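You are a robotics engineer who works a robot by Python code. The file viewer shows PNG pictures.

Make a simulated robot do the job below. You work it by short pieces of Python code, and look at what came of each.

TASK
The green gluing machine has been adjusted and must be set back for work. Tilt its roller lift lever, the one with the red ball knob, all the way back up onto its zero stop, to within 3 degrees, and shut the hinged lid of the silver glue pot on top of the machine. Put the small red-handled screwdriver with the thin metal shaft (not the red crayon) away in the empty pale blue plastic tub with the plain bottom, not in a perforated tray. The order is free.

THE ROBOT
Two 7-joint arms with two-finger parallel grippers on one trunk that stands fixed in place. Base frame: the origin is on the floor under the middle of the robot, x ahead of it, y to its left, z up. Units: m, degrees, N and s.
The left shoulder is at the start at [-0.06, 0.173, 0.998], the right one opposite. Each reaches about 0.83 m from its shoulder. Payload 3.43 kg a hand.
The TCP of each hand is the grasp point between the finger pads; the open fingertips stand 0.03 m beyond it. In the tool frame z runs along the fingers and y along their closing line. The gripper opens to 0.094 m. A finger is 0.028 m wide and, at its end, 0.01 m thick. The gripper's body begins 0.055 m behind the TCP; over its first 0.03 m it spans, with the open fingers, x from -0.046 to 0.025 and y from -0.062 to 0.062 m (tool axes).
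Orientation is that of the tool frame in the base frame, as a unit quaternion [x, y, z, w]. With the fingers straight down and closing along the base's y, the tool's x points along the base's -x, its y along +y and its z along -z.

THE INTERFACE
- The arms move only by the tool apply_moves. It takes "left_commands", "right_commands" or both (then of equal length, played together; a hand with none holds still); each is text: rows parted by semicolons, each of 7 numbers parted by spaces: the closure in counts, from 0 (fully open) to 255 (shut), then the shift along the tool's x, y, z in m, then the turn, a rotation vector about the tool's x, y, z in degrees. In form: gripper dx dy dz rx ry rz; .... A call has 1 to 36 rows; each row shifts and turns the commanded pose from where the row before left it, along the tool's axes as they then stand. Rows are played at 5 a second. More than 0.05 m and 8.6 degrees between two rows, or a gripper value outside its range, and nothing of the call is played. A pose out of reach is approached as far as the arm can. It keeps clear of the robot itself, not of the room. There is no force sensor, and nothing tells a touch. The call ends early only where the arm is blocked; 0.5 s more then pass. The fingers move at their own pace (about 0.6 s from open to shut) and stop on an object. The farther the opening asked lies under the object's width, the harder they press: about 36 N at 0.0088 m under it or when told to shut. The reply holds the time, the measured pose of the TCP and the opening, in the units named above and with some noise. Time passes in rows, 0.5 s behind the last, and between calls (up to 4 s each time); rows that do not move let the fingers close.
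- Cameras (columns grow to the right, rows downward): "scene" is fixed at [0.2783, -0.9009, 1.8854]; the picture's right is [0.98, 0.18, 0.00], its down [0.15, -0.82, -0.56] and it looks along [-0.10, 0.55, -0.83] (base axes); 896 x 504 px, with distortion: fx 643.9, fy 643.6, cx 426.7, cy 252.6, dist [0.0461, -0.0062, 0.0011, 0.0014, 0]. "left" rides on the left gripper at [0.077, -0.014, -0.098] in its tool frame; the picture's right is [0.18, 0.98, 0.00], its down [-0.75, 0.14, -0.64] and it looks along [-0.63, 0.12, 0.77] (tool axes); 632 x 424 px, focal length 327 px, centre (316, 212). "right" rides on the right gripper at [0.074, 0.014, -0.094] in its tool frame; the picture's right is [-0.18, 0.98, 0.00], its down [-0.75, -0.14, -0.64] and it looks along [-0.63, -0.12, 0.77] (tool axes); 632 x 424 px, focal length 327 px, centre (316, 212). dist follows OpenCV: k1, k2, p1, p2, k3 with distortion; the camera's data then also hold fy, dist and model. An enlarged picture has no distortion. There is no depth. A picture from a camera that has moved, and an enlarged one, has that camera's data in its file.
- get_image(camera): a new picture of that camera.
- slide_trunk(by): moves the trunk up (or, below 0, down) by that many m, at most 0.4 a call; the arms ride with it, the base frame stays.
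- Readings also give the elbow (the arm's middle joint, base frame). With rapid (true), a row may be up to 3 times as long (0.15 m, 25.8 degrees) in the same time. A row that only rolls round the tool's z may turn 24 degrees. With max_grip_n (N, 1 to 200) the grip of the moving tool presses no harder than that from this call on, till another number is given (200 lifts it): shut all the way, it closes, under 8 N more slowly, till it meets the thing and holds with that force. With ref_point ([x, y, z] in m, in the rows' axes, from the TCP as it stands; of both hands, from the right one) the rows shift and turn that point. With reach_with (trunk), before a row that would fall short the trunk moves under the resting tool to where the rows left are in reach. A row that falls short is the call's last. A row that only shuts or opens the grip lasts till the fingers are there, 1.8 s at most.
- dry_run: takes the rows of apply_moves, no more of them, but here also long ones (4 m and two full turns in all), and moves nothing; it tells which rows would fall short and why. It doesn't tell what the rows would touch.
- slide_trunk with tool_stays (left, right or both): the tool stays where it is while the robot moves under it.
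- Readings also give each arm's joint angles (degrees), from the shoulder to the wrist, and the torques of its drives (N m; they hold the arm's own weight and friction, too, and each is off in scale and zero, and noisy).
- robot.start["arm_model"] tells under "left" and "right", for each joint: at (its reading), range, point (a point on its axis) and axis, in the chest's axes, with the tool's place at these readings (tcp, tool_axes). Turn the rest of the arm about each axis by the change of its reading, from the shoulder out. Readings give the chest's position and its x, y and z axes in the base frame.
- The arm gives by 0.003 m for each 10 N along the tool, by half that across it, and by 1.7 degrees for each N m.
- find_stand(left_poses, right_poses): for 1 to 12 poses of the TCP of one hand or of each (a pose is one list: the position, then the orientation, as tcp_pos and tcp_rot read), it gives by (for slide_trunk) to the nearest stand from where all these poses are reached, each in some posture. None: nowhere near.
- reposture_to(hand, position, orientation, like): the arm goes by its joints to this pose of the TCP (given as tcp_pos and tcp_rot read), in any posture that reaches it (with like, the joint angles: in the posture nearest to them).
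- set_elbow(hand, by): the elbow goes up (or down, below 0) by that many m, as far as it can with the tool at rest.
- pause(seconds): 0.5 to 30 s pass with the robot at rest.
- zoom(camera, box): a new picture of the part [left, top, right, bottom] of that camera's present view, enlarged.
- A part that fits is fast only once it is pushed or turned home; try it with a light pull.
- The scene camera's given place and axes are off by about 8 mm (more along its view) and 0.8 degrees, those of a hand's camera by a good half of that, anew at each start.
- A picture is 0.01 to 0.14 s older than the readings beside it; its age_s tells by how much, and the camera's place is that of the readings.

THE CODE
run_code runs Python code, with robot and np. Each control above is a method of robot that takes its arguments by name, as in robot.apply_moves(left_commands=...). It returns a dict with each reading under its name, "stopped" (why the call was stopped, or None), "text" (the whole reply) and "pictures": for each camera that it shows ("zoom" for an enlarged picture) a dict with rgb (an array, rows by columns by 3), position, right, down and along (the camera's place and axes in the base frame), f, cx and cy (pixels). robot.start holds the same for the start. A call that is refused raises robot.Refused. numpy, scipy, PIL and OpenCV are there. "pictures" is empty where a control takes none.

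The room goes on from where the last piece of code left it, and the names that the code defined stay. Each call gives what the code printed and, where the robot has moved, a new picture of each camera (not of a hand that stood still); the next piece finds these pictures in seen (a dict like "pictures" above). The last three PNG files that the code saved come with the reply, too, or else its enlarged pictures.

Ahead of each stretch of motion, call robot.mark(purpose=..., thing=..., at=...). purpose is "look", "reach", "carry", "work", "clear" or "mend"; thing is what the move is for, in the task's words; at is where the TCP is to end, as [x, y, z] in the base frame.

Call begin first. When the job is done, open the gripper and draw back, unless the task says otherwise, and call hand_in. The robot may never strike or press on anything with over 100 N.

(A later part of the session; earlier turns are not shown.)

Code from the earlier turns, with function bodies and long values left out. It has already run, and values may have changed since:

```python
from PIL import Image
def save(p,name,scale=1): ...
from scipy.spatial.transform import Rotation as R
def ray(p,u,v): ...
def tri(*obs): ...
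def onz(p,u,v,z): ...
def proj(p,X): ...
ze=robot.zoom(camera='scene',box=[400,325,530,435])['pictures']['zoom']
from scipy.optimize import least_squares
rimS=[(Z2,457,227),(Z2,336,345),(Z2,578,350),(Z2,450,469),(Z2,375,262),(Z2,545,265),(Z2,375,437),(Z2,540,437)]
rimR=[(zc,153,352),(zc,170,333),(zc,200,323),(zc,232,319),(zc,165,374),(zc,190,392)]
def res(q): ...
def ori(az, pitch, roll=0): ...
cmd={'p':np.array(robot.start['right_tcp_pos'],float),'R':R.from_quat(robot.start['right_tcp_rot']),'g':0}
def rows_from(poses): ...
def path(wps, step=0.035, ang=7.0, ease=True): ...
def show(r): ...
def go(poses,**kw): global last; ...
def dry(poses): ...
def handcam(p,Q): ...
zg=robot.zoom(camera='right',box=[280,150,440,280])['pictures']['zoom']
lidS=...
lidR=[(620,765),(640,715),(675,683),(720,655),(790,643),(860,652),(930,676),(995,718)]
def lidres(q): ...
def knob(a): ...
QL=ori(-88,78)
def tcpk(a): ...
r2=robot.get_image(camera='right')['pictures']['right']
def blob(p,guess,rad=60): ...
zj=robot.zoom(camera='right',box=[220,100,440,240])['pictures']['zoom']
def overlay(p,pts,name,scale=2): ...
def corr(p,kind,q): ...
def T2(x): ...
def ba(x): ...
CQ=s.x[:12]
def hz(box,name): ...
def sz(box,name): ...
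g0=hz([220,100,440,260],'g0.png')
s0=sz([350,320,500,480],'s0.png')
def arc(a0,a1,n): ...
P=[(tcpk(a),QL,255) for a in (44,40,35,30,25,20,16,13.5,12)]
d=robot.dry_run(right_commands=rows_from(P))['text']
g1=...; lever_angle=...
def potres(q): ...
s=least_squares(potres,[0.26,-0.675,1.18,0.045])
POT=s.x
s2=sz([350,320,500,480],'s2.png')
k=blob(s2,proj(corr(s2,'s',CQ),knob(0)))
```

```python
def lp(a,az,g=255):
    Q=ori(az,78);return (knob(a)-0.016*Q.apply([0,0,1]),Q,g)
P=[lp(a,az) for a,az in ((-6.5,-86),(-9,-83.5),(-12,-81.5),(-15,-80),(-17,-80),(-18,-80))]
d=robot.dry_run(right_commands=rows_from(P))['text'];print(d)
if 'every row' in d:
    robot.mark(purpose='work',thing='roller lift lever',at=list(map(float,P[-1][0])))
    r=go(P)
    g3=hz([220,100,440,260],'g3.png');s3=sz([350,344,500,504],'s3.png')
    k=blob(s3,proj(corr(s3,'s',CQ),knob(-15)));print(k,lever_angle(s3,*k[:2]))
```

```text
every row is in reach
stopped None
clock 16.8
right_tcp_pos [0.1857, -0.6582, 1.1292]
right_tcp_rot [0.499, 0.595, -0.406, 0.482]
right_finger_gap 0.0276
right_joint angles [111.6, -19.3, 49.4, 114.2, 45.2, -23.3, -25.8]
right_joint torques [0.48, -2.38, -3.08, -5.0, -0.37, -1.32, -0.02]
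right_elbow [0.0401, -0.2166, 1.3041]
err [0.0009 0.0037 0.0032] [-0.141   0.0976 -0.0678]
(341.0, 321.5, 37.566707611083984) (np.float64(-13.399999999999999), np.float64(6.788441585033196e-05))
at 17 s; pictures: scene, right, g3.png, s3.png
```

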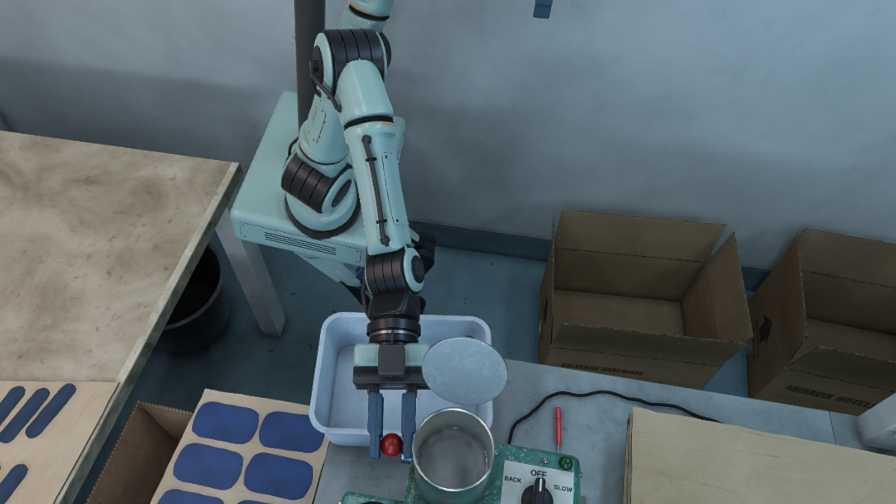

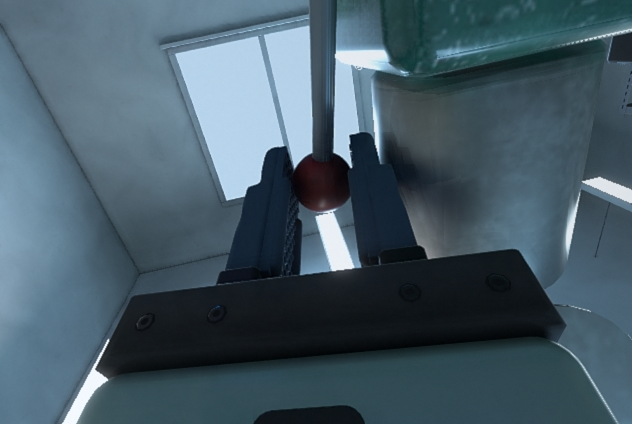

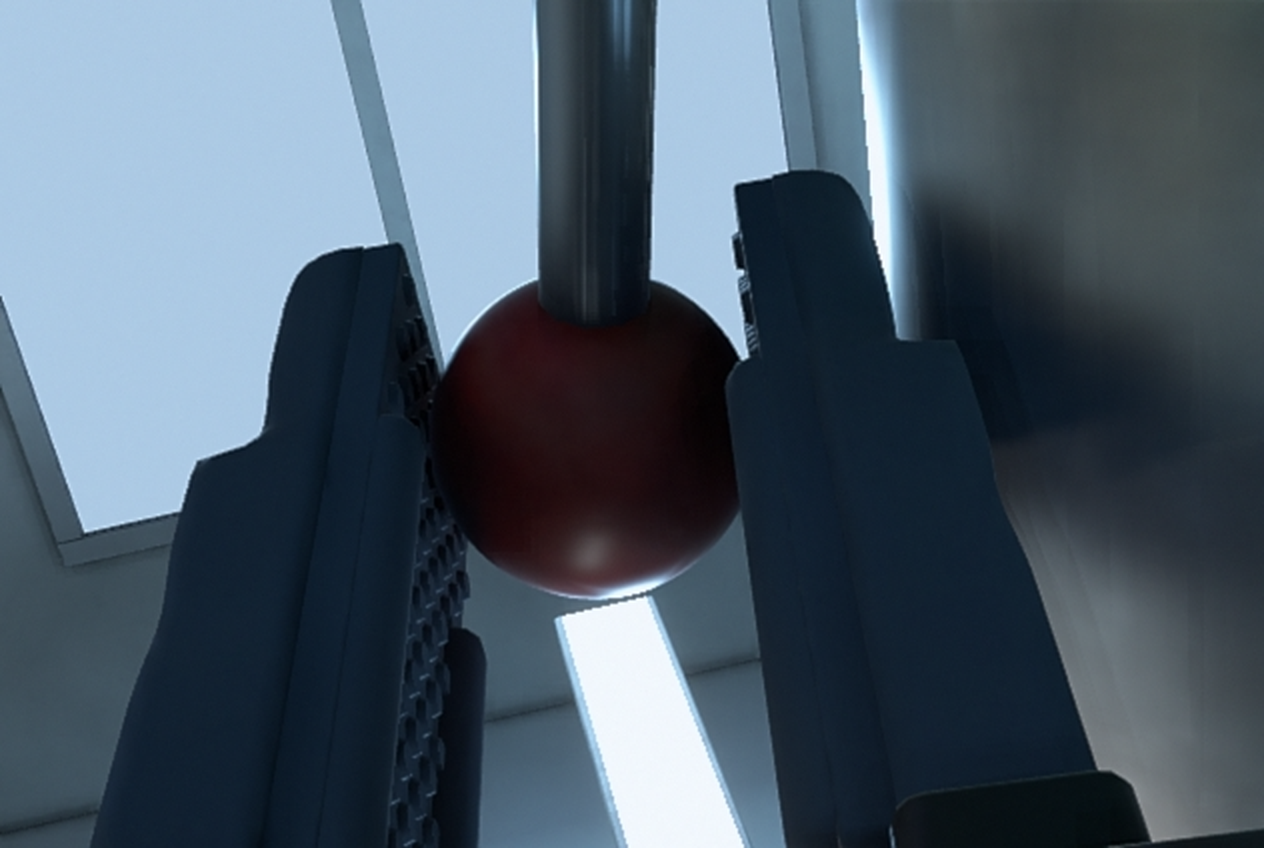

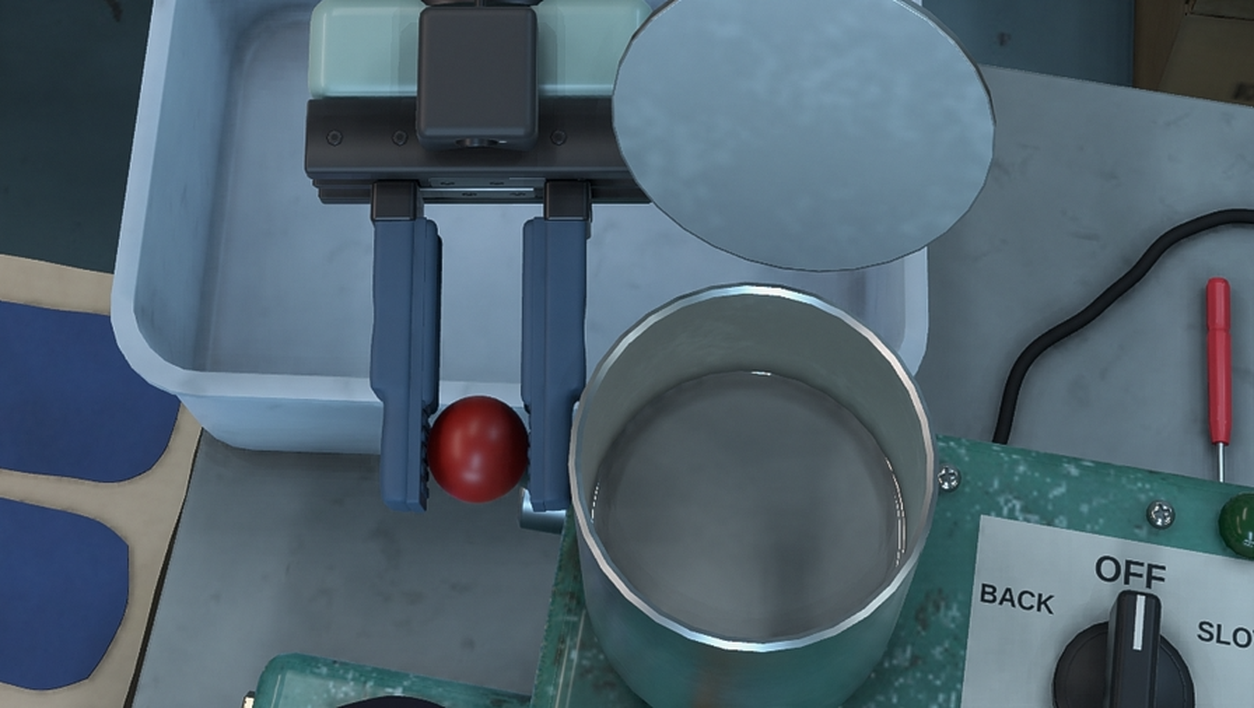

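```python
pp=cmd['p'].copy();Q=cmd['R']
r=go([(pp+[-0.0002,-0.0025,0.001],Q,255),(pp+[-0.0004,-0.005,0.0015],Q,255)])
g4=hz([220,100,440,260],'g4.png');s4=sz([350,344,500,504],'s4.png')
k=blob(s4,proj(corr(s4,'s',CQ),knob(-15)));print(k,lever_angle(s4,*k[:2]))
```

```text
stopped None
clock 17.7
right_tcp_pos [0.186, -0.6625, 1.1285]
right_tcp_rot [0.498, 0.597, -0.404, 0.483]
right_finger_gap 0.0277
right_joint angles [112.1, -18.5, 49.7, 113.2, 45.2, -22.9, -26.4]
right_joint torques [2.17, -2.74, -3.14, -5.31, -0.15, -1.88, -0.02]
right_elbow [0.0417, -0.2211, 1.3012]
err [0.0016 0.0044 0.001 ] [-0.0244  0.0717  0.2716]
(341.0, 321.5, 37.566707611083984) (np.float64(-13.399999999999999), np.float64(6.788441585033196e-05))
at 18 s; pictures: scene, right, g4.png, s4.png
```

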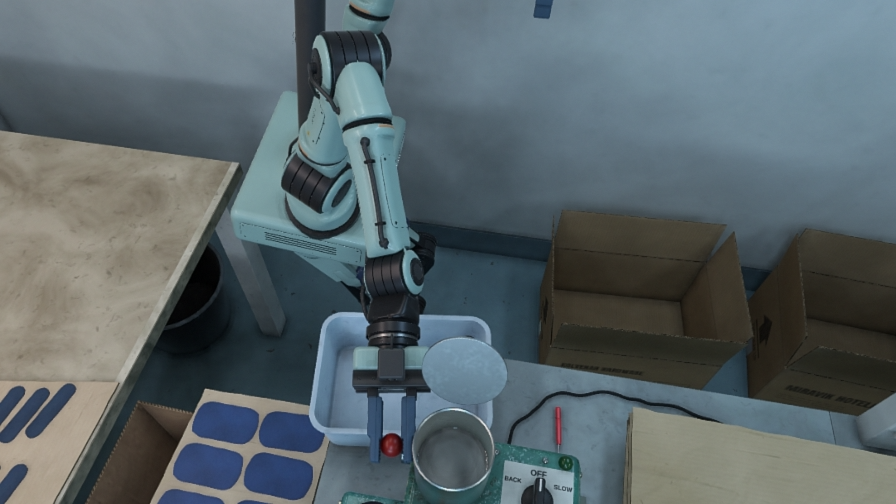

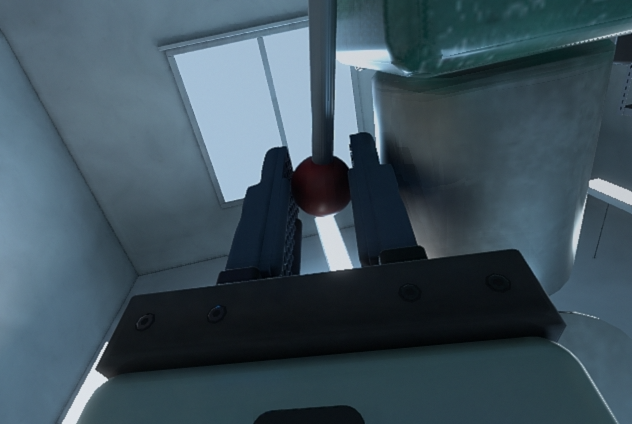

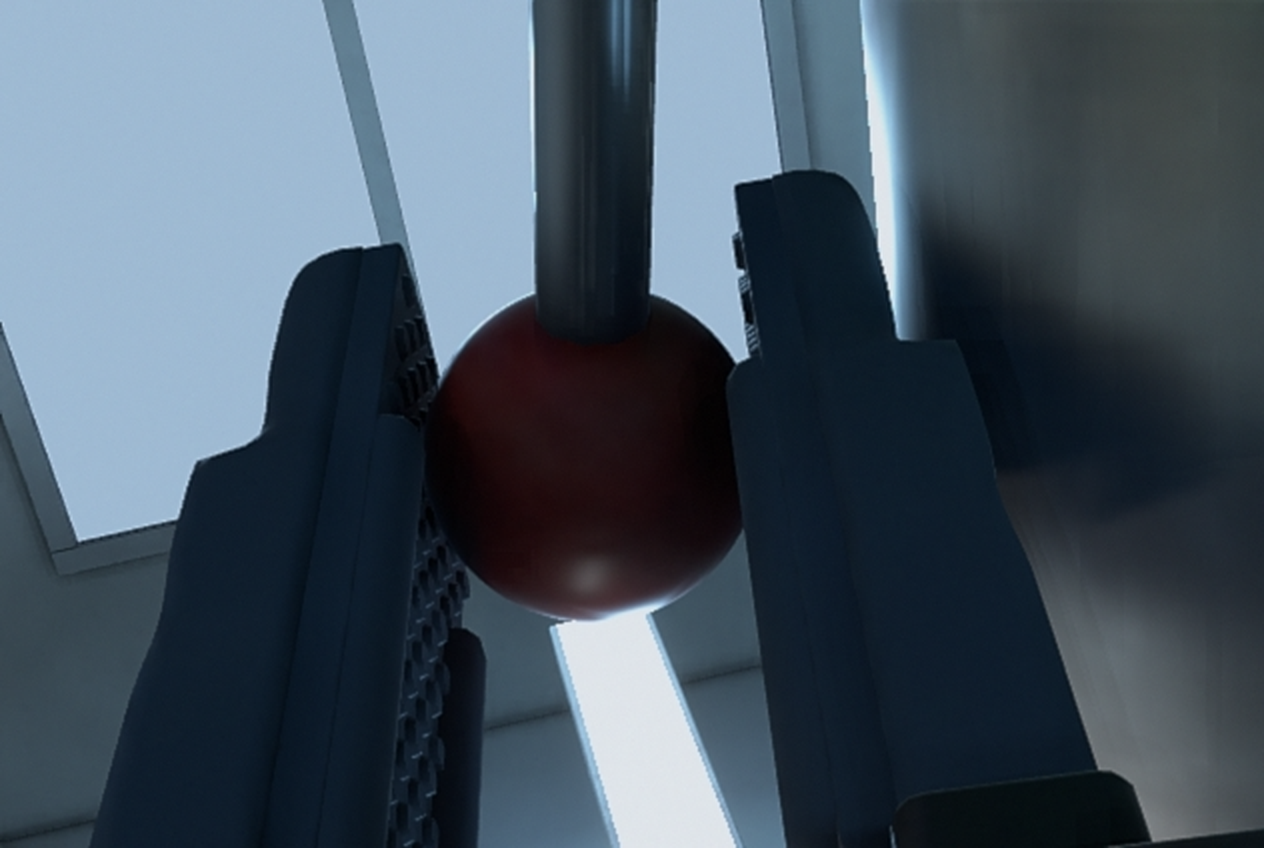

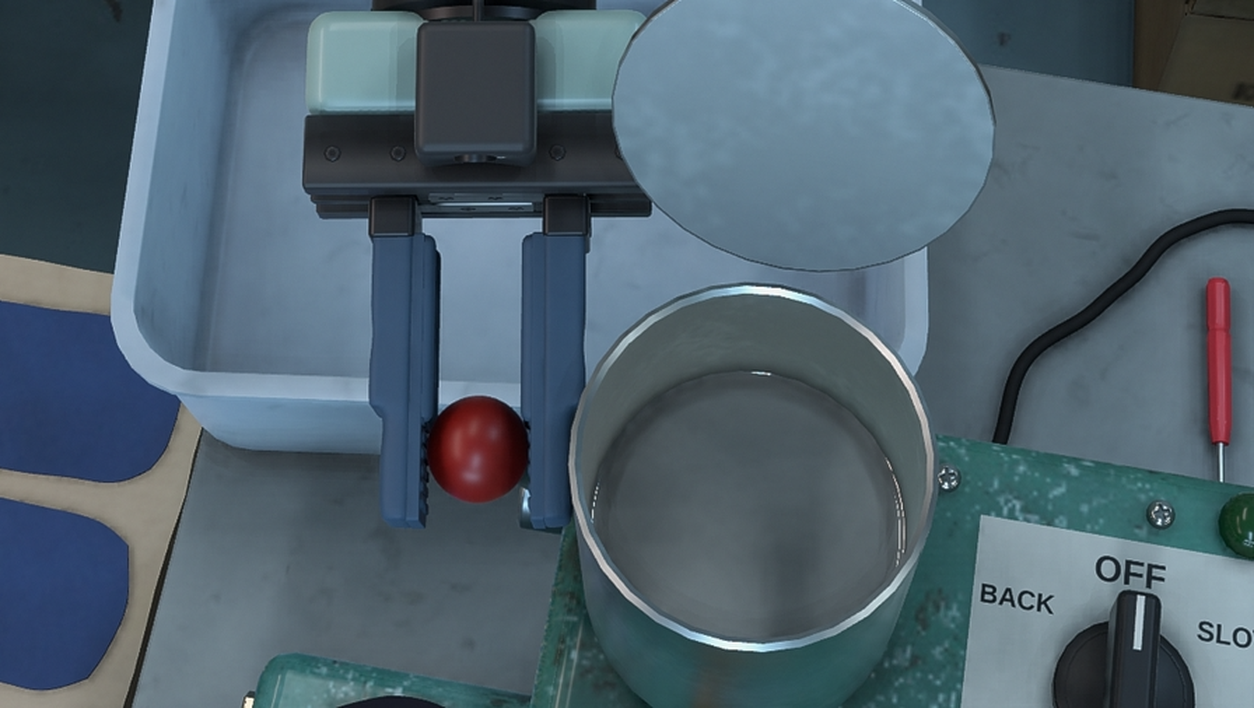

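```python
r4=robot.get_image(camera='right')['pictures']['right']
zl4=hz([520,270,632,424],'zl4.png')
def lidres(q,obs):
    c=q[:3];al,az,rad=q[3:]
    n=R.from_euler('z',az,degrees=True).apply([0,np.sin(np.radians(al)),np.cos(np.radians(al))])
    out=[]
    for p,kind,L,k in obs:
        for u,v in L:
            o,d=ray(corr(p,kind,CQ),u/k,v/k);P=o+d*((c-o)@n)/(d@n);out.append(np.linalg.norm(P-c)-rad)
    return out
obs=[(ze,'s',lidS,1),(zg,'h',lidR,2),(r2,'h',[(790,445),(765,472),(750,510)],2)]
s=least_squares(lidres,[0.27,-0.61,1.21,120,0,0.046],args=(obs,));print(s.x,s.fun)
c=s.x[:3];al=np.radians(s.x[3]);u=np.array([0,-np.cos(al),np.sin(al)]);print('hinge edge',c-u*s.x[5],'free edge',c+u*s.x[5])
for z in (1.22,1.24,1.26): print(onz(corr(ze,'s',CQ),468,49,z))
```

```text
[  0.261   -0.6088   1.2258 115.9096  -0.092    0.047 ] [ 0.0004  0.0002 -0.0001  0.0005 -0.0002 -0.0005  0.0001 -0.0001  0.0003
 -0.      0.0002  0.0001  0.0002  0.0005 -0.0003 -0.     -0.      0.
  0.0005 -0.0001 -0.0008 -0.0004 -0.0005]
hinge edge [ 0.261  -0.6293  1.1835] free edge [ 0.261  -0.5882  1.2681]
[ 0.2602 -0.5612  1.22  ]
[ 0.2606 -0.5715  1.24  ]
[ 0.2609 -0.5818  1.26  ]
at 18 s; pictures: zl4.png
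```

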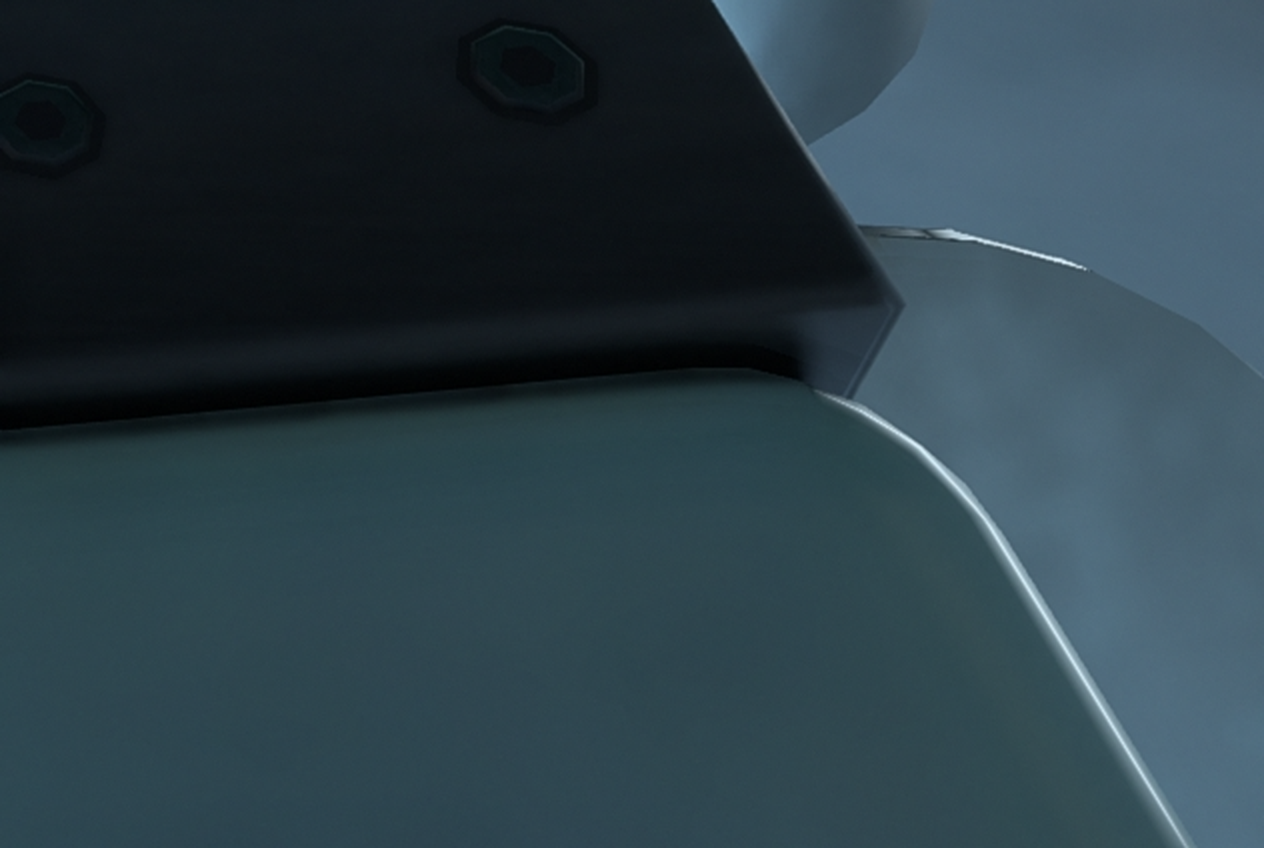

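```python
HL=np.array([0.261,-0.6305,1.1845])
def lidpt(al,s,h):
    a=np.radians(al);return HL+s*np.array([0,-np.cos(a),np.sin(a)])+h*np.array([0,np.sin(a),np.cos(a)])
pp=cmd['p'].copy();Q=cmd['R'];zz=Q.apply([0,0,1])
G=158
for pitch in (88,80):
    Qs=ori(-90,pitch)
    ps=lidpt(116,0.075,0.015)-0.07*Qs.apply([0,0,1]);print(ps)
    Pa=[(pp+[0.0006,0.002,0],Q,G),(pp+[0.0006,0.002,0],Q,G)]
    sv=dict(cmd);cmd['p'],cmd['g']=Pa[-1][0],G
    Pb=path([(pp-0.06*zz,Q,G),([0.19,-0.535,1.175],ori(-83,80),G),(ps,Qs,G)],step=0.03)
    cmd.update(sv)
    Pc=[(lidpt(116,0.075,0.015)-0.022*Qs.apply([0,0,1]),Qs,G)]
    for al in np.linspace(116,0,13)[1:]:
        Qq=ori(-90,25+(pitch-25)*al/116);Pc.append((lidpt(al,0.075,0.015)-0.022*Qq.apply([0,0,1]),Qq,255))
    dry(Pa+Pb+Pc)
```

```text
[ 0.261  -0.5142  1.2478]
26 right hand would fall short: row 23, 24, 25, 26 (row 23: the arm is stretched; short by 0.009 m and 4.0 degrees; no clear posture reaches the last pose from here; it does with the tool turned by [-21.0, -19.0, 9.0] degrees about the base axes; with reach_with the robot looks for a place from which the rows are in reach)
[ 0.261  -0.5152  1.2575]
26 right hand would fall short: row 22, 23, 24, 25, 26 (row 22: the arm is stretched; short by 0.003 m and 1.0 degrees; no clear posture reaches the last pose from here; it does with the tool turned by [-21.0, -19.0, 9.0] degrees about the base axes; with reach_with the robot looks for a place from which the rows are in reach)
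at 18 s; pictures: scene
```

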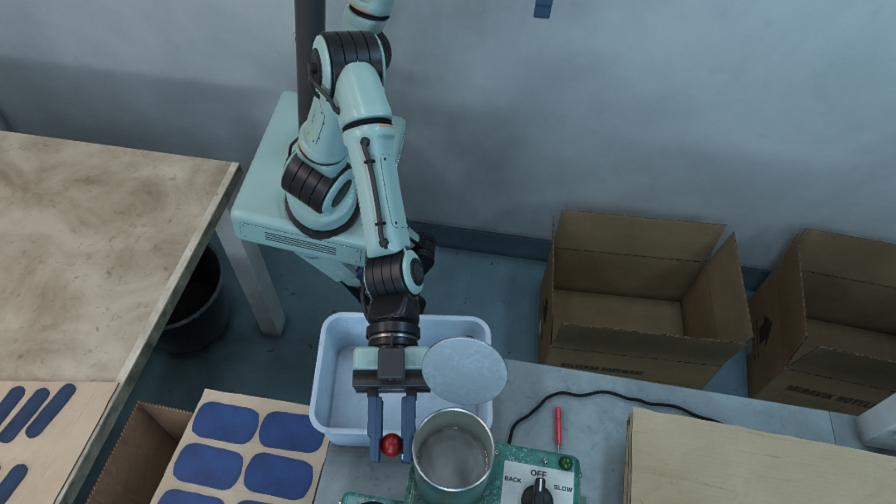

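```python
robot.mark(purpose='clear',thing='roller lift lever',at=list(map(float,pp-0.06*zz)))
Qs=ori(-88,78);ps=np.array([0.259,-0.515,1.258])
Pa=[(pp+[0.0008,0.002,0],Q,G),(pp+[0.0008,0.002,0],Q,G)]
sv=dict(cmd);cmd['p'],cmd['g']=Pa[-1][0],G
Pb=path([(pp-0.06*zz,Q,G),([0.19,-0.535,1.175],ori(-83,78),G),(ps,Qs,G)],step=0.03)
cmd.update(sv)
print(np.array([x[0] for x in Pb]))
robot.mark(purpose='reach',thing='lid of the glue pot',at=list(map(float,ps)))
r=go(Pa+Pb)
r5=robot.get_image(camera='right')['pictures']['right'];save(r5,'r5.png',2)
g5=hz([200,60,440,260],'g5.png');s5=sz([350,344,500,504],'s5.png')
k=blob(s5,proj(corr(s5,'s',CQ),knob(-15)));print(k,lever_angle(s5,*k[:2]))
```

```text
[[ 0.1821 -0.6555  1.1289]
 [ 0.177  -0.6357  1.1329]
 [ 0.1742 -0.6099  1.1397]
 [ 0.1763 -0.5818  1.1487]
 [ 0.1819 -0.554   1.1602]
 [ 0.1893 -0.5358  1.1738]
 [ 0.1995 -0.5277  1.1897]
 [ 0.2147 -0.5212  1.2089]
 [ 0.2341 -0.5168  1.2309]
 [ 0.2507 -0.5152  1.2491]
 [ 0.259  -0.515   1.258 ]]
stopped None
clock 20.8
right_tcp_pos [0.2578, -0.5159, 1.2562]
right_tcp_rot [0.541, 0.56, -0.436, 0.452]
right_finger_gap 0.0359
right_joint angles [130.0, -62.9, 39.0, 99.1, 29.2, 30.2, 20.0]
right_joint torques [-4.85, 6.26, -5.34, -2.91, -0.19, -1.24, 0.02]
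right_elbow [0.1654, -0.0464, 1.1941]
err [-0.0012 -0.0009 -0.0018] [ 0.2255 -0.0347  0.0118]
(341.3569030761719, 321.5723571777344, 37.75434875488281) (np.float64(-13.399999999999999), np.float64(8.503579504559249e-05))
at 21 s; pictures: scene, right, r5.png, g5.png, s5.png
```

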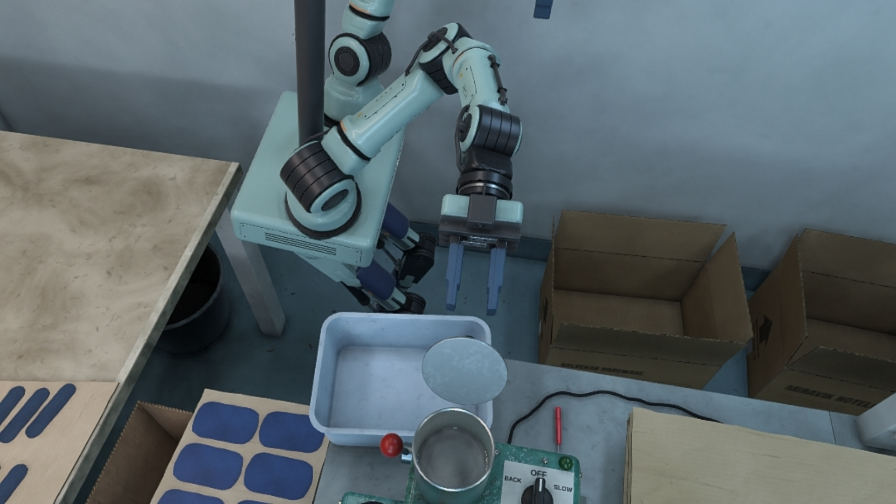

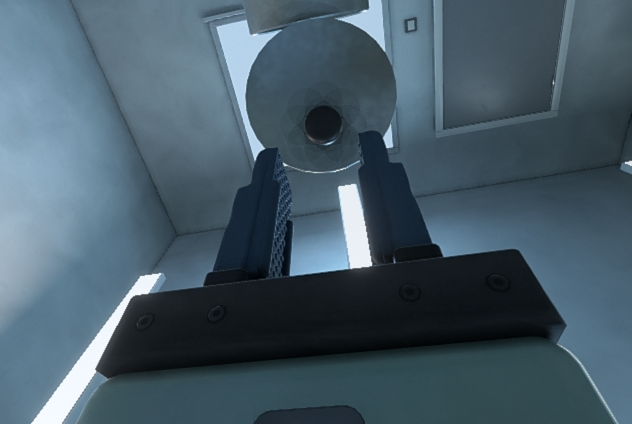

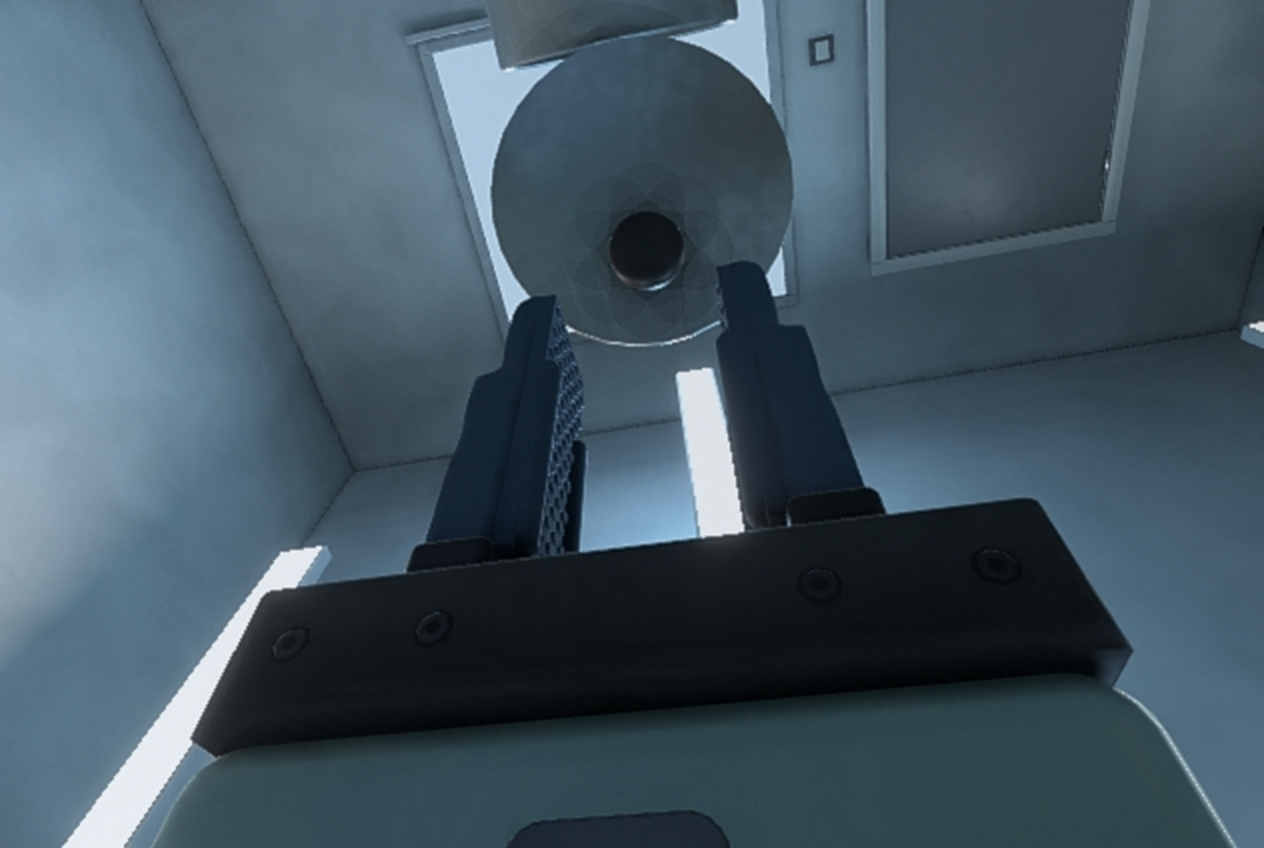

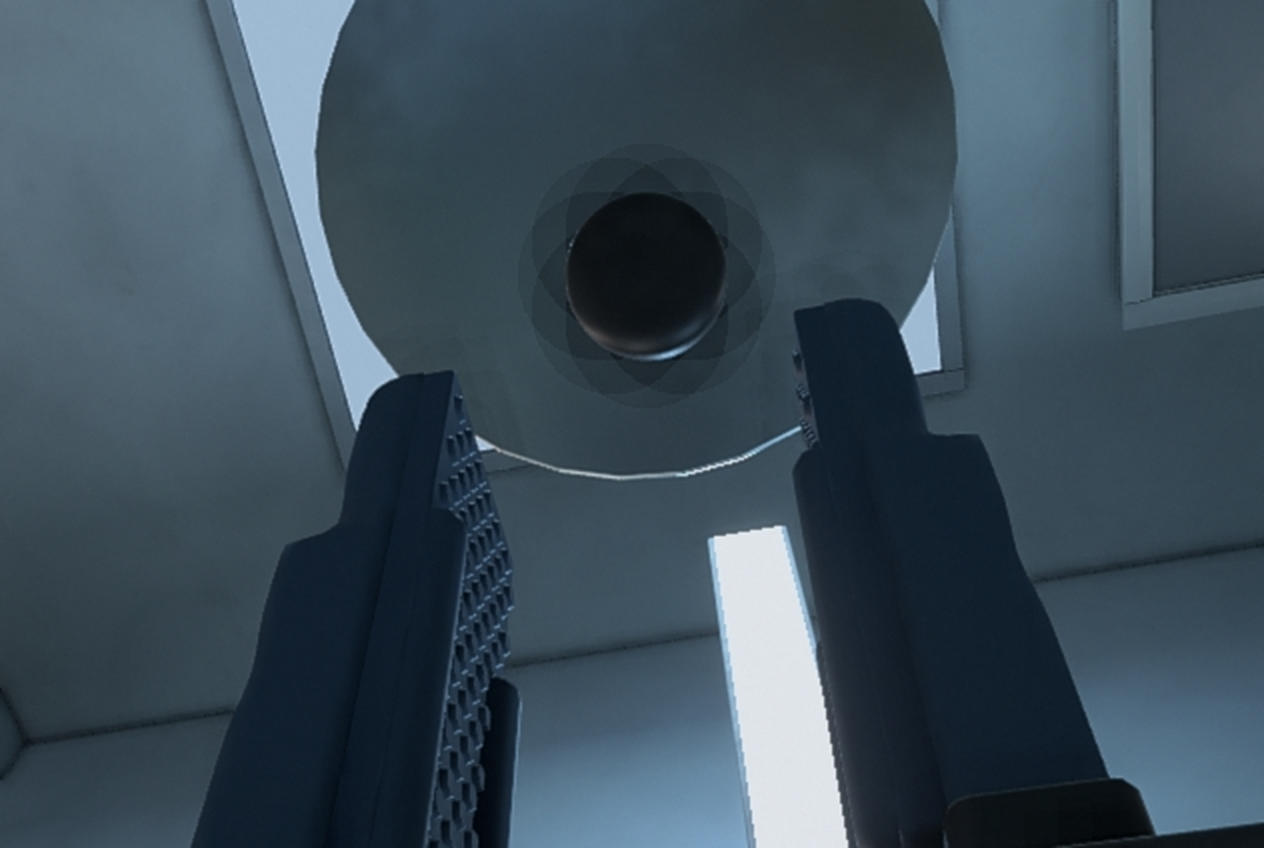

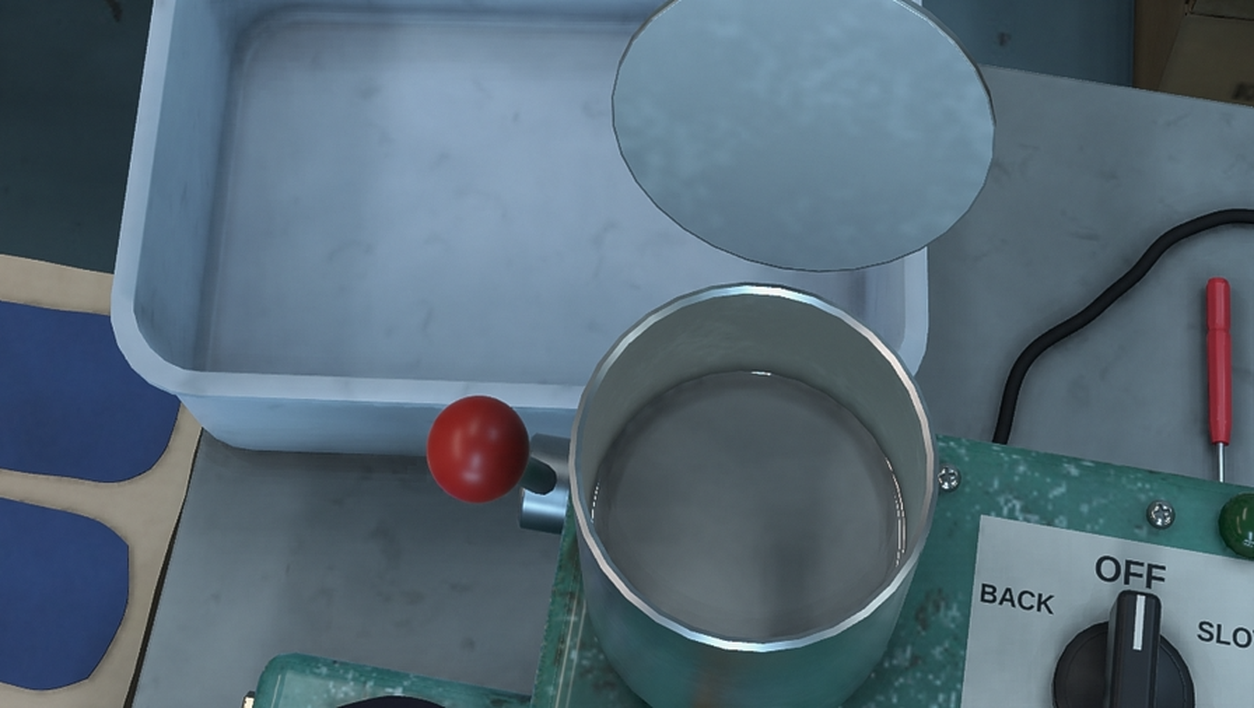

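```python
obs2=obs+[(g5,'h',[(316,150),(325,230),(360,335),(620,479),(690,474),(560,470),(750,456),(957,155),(945,240),(922,20),(350,3)],2),(r5,'h',[(640,35),(560,65),(720,60)],2)]
s=least_squares(lidres,[0.261,-0.609,1.226,116,0,0.047],args=(obs2,));print(s.x,s.fun)
c=s.x[:3];al=np.radians(s.x[3]);u=np.array([0,-np.cos(al),np.sin(al)]);n=np.array([0,np.sin(al),np.cos(al)]);he=c-u*s.x[5];print(he,c+u*s.x[5])
cg=corr(g5,'h',CQ)
for nm,(a,b) in dict(centre=(646,276),top=(648,360),bot=(646,193),l=(567,272),r=(726,268)).items():
    o,d=ray(cg,a/2,b/2)
    print(nm,[np.round([(P:=o+d*((c+h*n-o)@n)/(d@n))[0],(P-he)@u],4).tolist() for h in (0.005,0.015,0.025)])
X,e=tri((cg,324,180),(corr(ze,'s',CQ),468,49));print(X,e,(X-he)@u,(X-he)@n)
zm=robot.zoom(camera='scene',box=[440,325,500,360])['pictures']['zoom'];save(zm,'zm.png',1.4)
zn=robot.zoom(camera='right',box=[285,95,365,155])['pictures']['zoom'];Image.fromarray(zn['rgb']).point(lambda v:min(255,v*3)).resize((1264,848)).save('zn.png')
```

```text
[  0.2608  -0.61     1.2286 113.9604   1.7763   0.0475] [-0.0008 -0.0004  0.0003  0.0012 -0.0001 -0.001  -0.0005 -0.0001  0.0013
  0.0011  0.0003 -0.0008  0.0002  0.0013  0.0011  0.0017  0.0018  0.0017
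  0.0019  0.0011  0.0001 -0.0001 -0.0009 -0.0009 -0.0008  0.0007  0.0006
  0.0008  0.0003  0.0008 -0.0005  0.0002 -0.0028 -0.001  -0.0021 -0.0026
 -0.0031]
[ 0.2608 -0.6293  1.1852] [ 0.2608 -0.5908  1.272 ]
centre [[0.2605, 0.0672], [0.2608, 0.0692], [0.261, 0.0711]]
top [[0.2589, 0.0789], [0.2592, 0.0803], [0.2595, 0.0816]]
bot [[0.2624, 0.0558], [0.2625, 0.0583], [0.2627, 0.0608]]
l [[0.2495, 0.0646], [0.2503, 0.0667], [0.2511, 0.0688]]
r [[0.2719, 0.0682], [0.2716, 0.07], [0.2712, 0.0719]]
[ 0.2601 -0.5769  1.2506] [0.0007, 0.0007] 0.0811012882755018 0.021283287314090137
at 21 s; pictures: zm.png, zn.png
```

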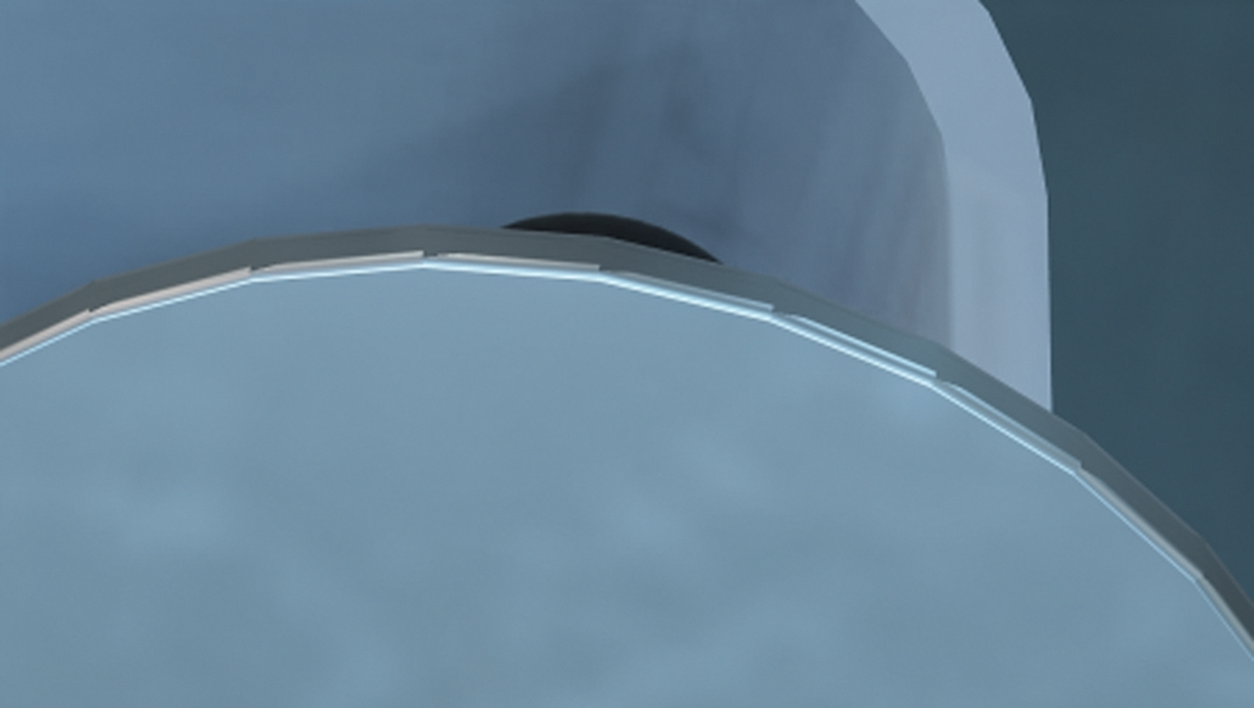

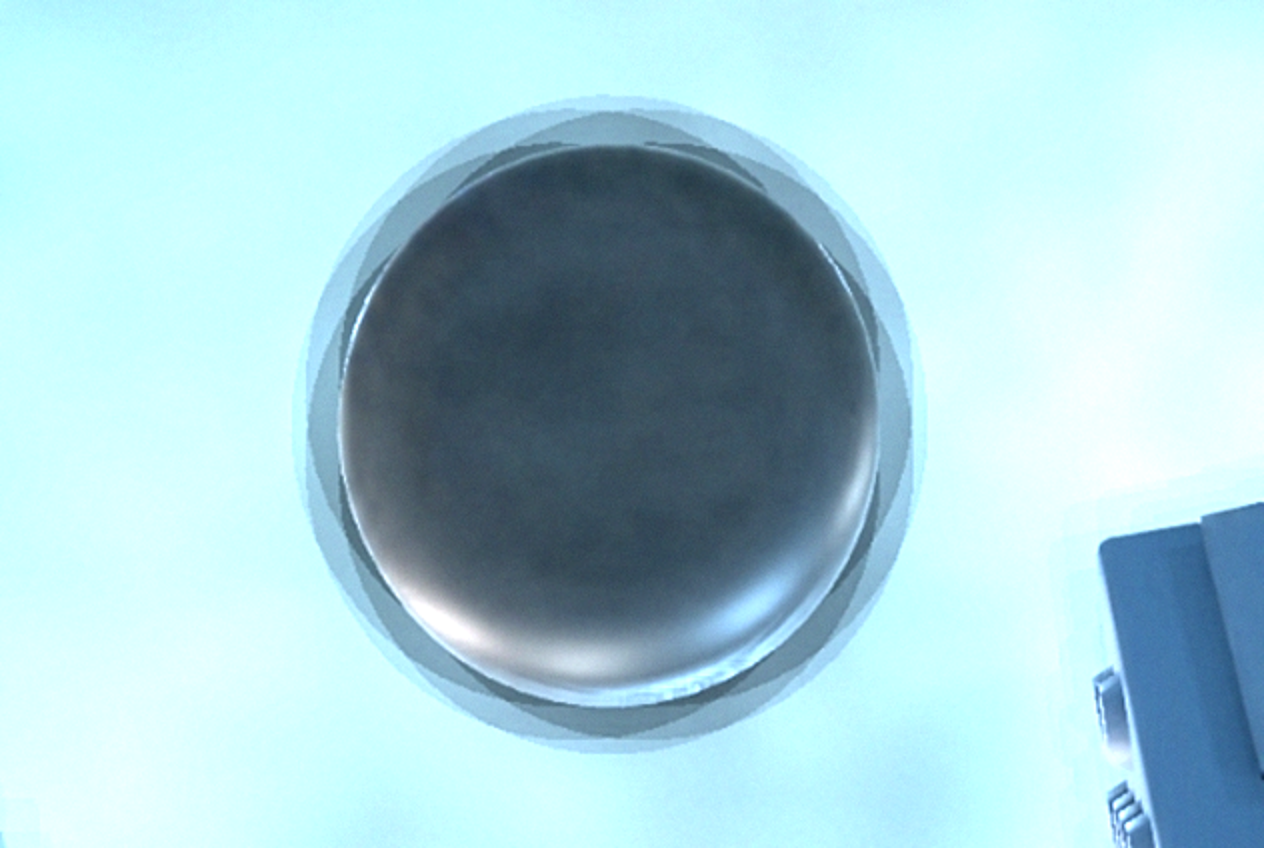

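```python
HL=np.array([0.2607,-0.631,1.185]);K0=np.array([0.2607,-0.5834,1.2415]);A0=114.5
def kpt(al): return HL+R.from_euler('x',A0-al,degrees=True).apply(K0-HL)
print(kpt(0))
def lpose(al,g,pe=50,p0=86):
    Q=ori(-88,pe+(p0-pe)*max(al,0)/A0);return (kpt(al)-0.023*Q.apply([0,0,1]),Q,g)
for pe in (45,50,55):
    Pa=path([lpose(A0,G,pe)],step=0.018)
    Pc=[lpose(al,255,pe) for al in (112,106,97,87,77,67,57,47,37,27,18,11,6,2,0)]
    dry(Pa+Pc)
```

```text
[ 0.2607 -0.7022  1.2049]
20 every row is in reach
20 every row is in reach
20 every row is in reach
at 21 s; pictures: scene
```

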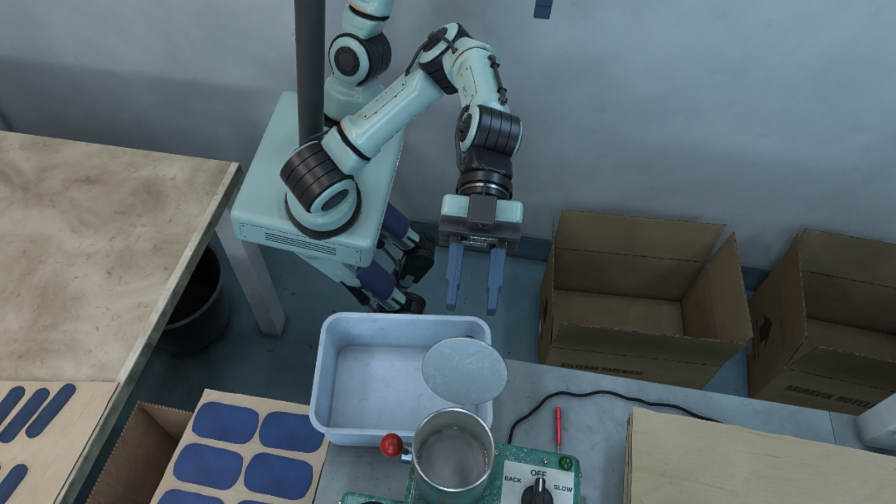

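```python
Pa=path([lpose(A0,G,45)],step=0.018)
robot.mark(purpose='reach',thing='lid of the glue pot',at=list(map(float,Pa[-1][0])))
r=go(Pa+[lpose(A0,255,45)],max_grip_n=8)
g6=hz([200,60,440,260],'g6.png');s6=sz([400,290,540,440],'s6.png')
```

```text
stopped None
clock 23.5
right_tcp_pos [0.262, -0.5611, 1.2423]
right_tcp_rot [0.507, 0.529, -0.472, 0.491]
right_finger_gap 0.0218
right_joint angles [129.7, -55.7, 49.0, 102.1, -11.8, 13.2, 58.4]
right_joint torques [-3.15, 6.12, -6.46, -2.27, -0.43, -0.16, 0.01]
right_elbow [0.1593, -0.0748, 1.2154]
err [ 0.0021 -0.0006 -0.0008] [0.1812 0.0929 0.353 ]
at 24 s; pictures: scene, right, g6.png, s6.png
```

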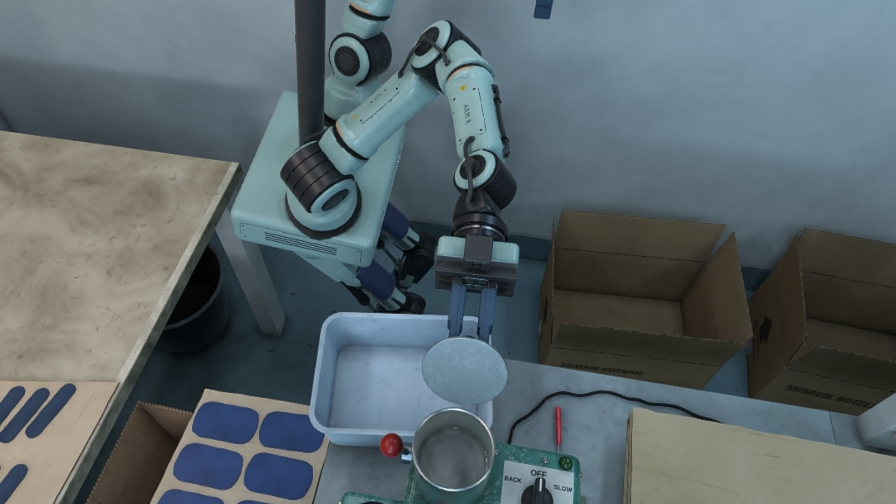

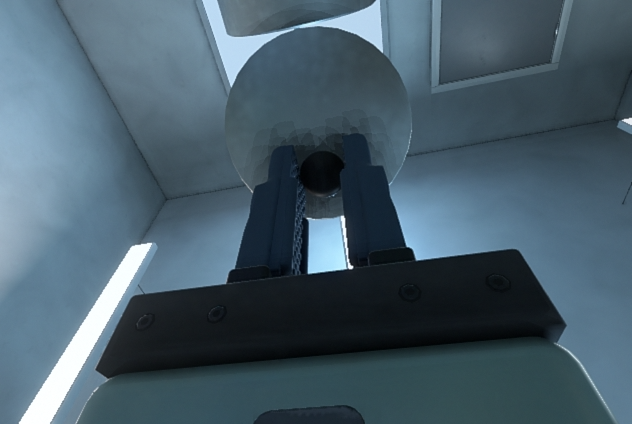

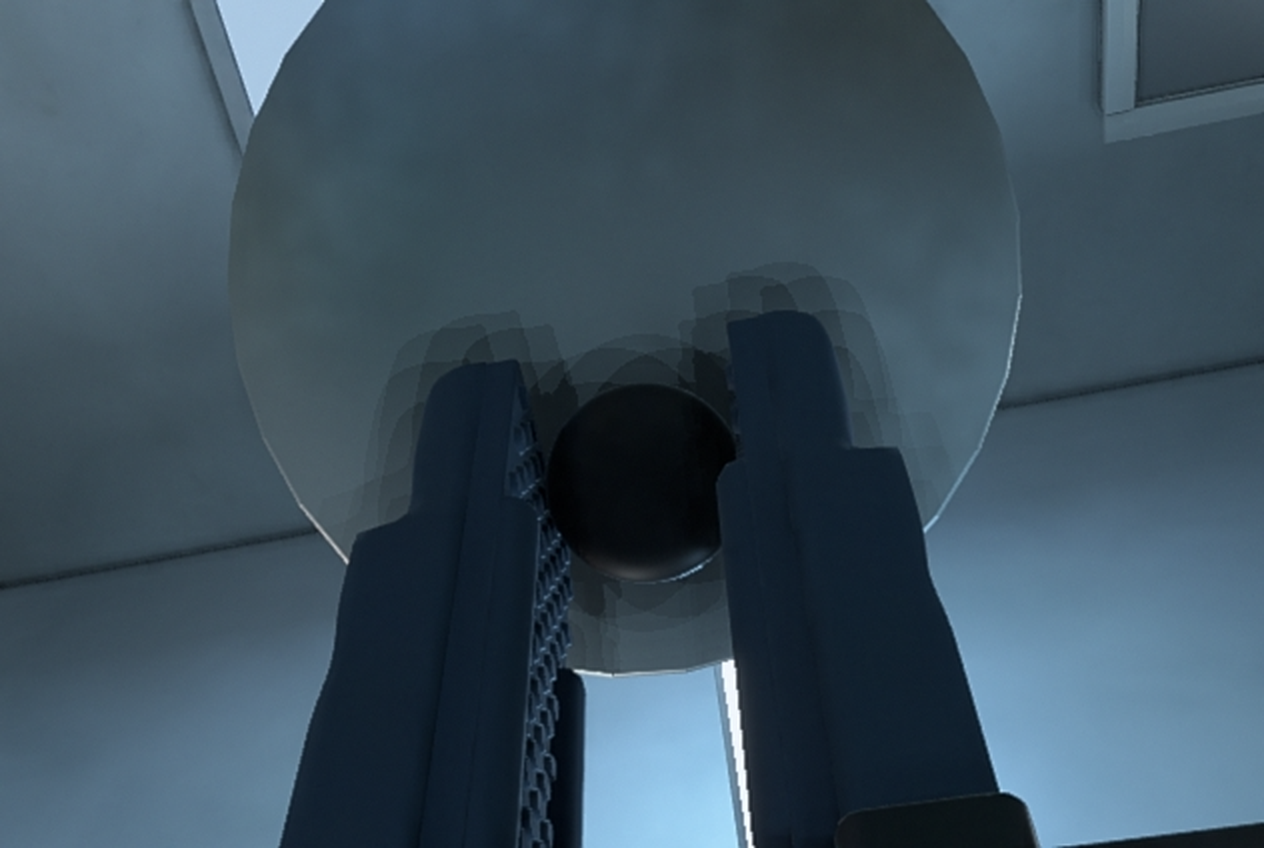

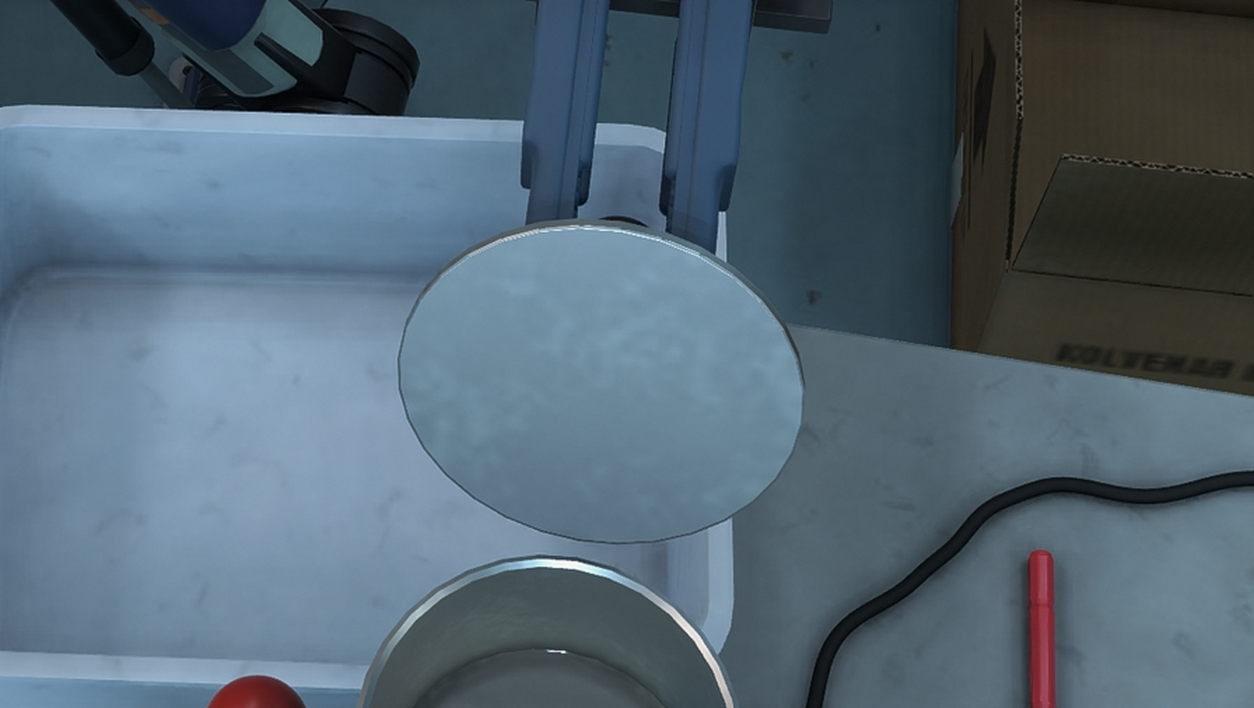

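```python
HL[0]=K0[0]=0.262
Pc=[lpose(al,255,45) for al in (112,106,97,87,77,67,57,47,37,27,18,11,6,2,0)]
robot.mark(purpose='work',thing='lid of the glue pot',at=list(map(float,Pc[-1][0])))
r=go(Pc)
g7=hz([170,20,480,260],'g7.png');s7=sz([370,364,540,504],'s7.png')
```

```text
stopped None
clock 28.4
right_tcp_pos [0.2621, -0.6856, 1.2241]
right_tcp_rot [0.64, 0.666, -0.265, 0.277]
right_finger_gap 0.0218
right_joint angles [69.4, 20.7, 64.5, 37.4, -76.2, 84.7, 48.5]
right_joint torques [0.35, -11.05, 0.87, -2.34, -0.73, -0.21, -0.02]
right_elbow [0.0508, -0.3786, 1.2258]
err [0.0007 0.0003 0.003 ] [-0.076  -0.0934  0.3185]
at 28 s; pictures: scene, right, g7.png, s7.png
```

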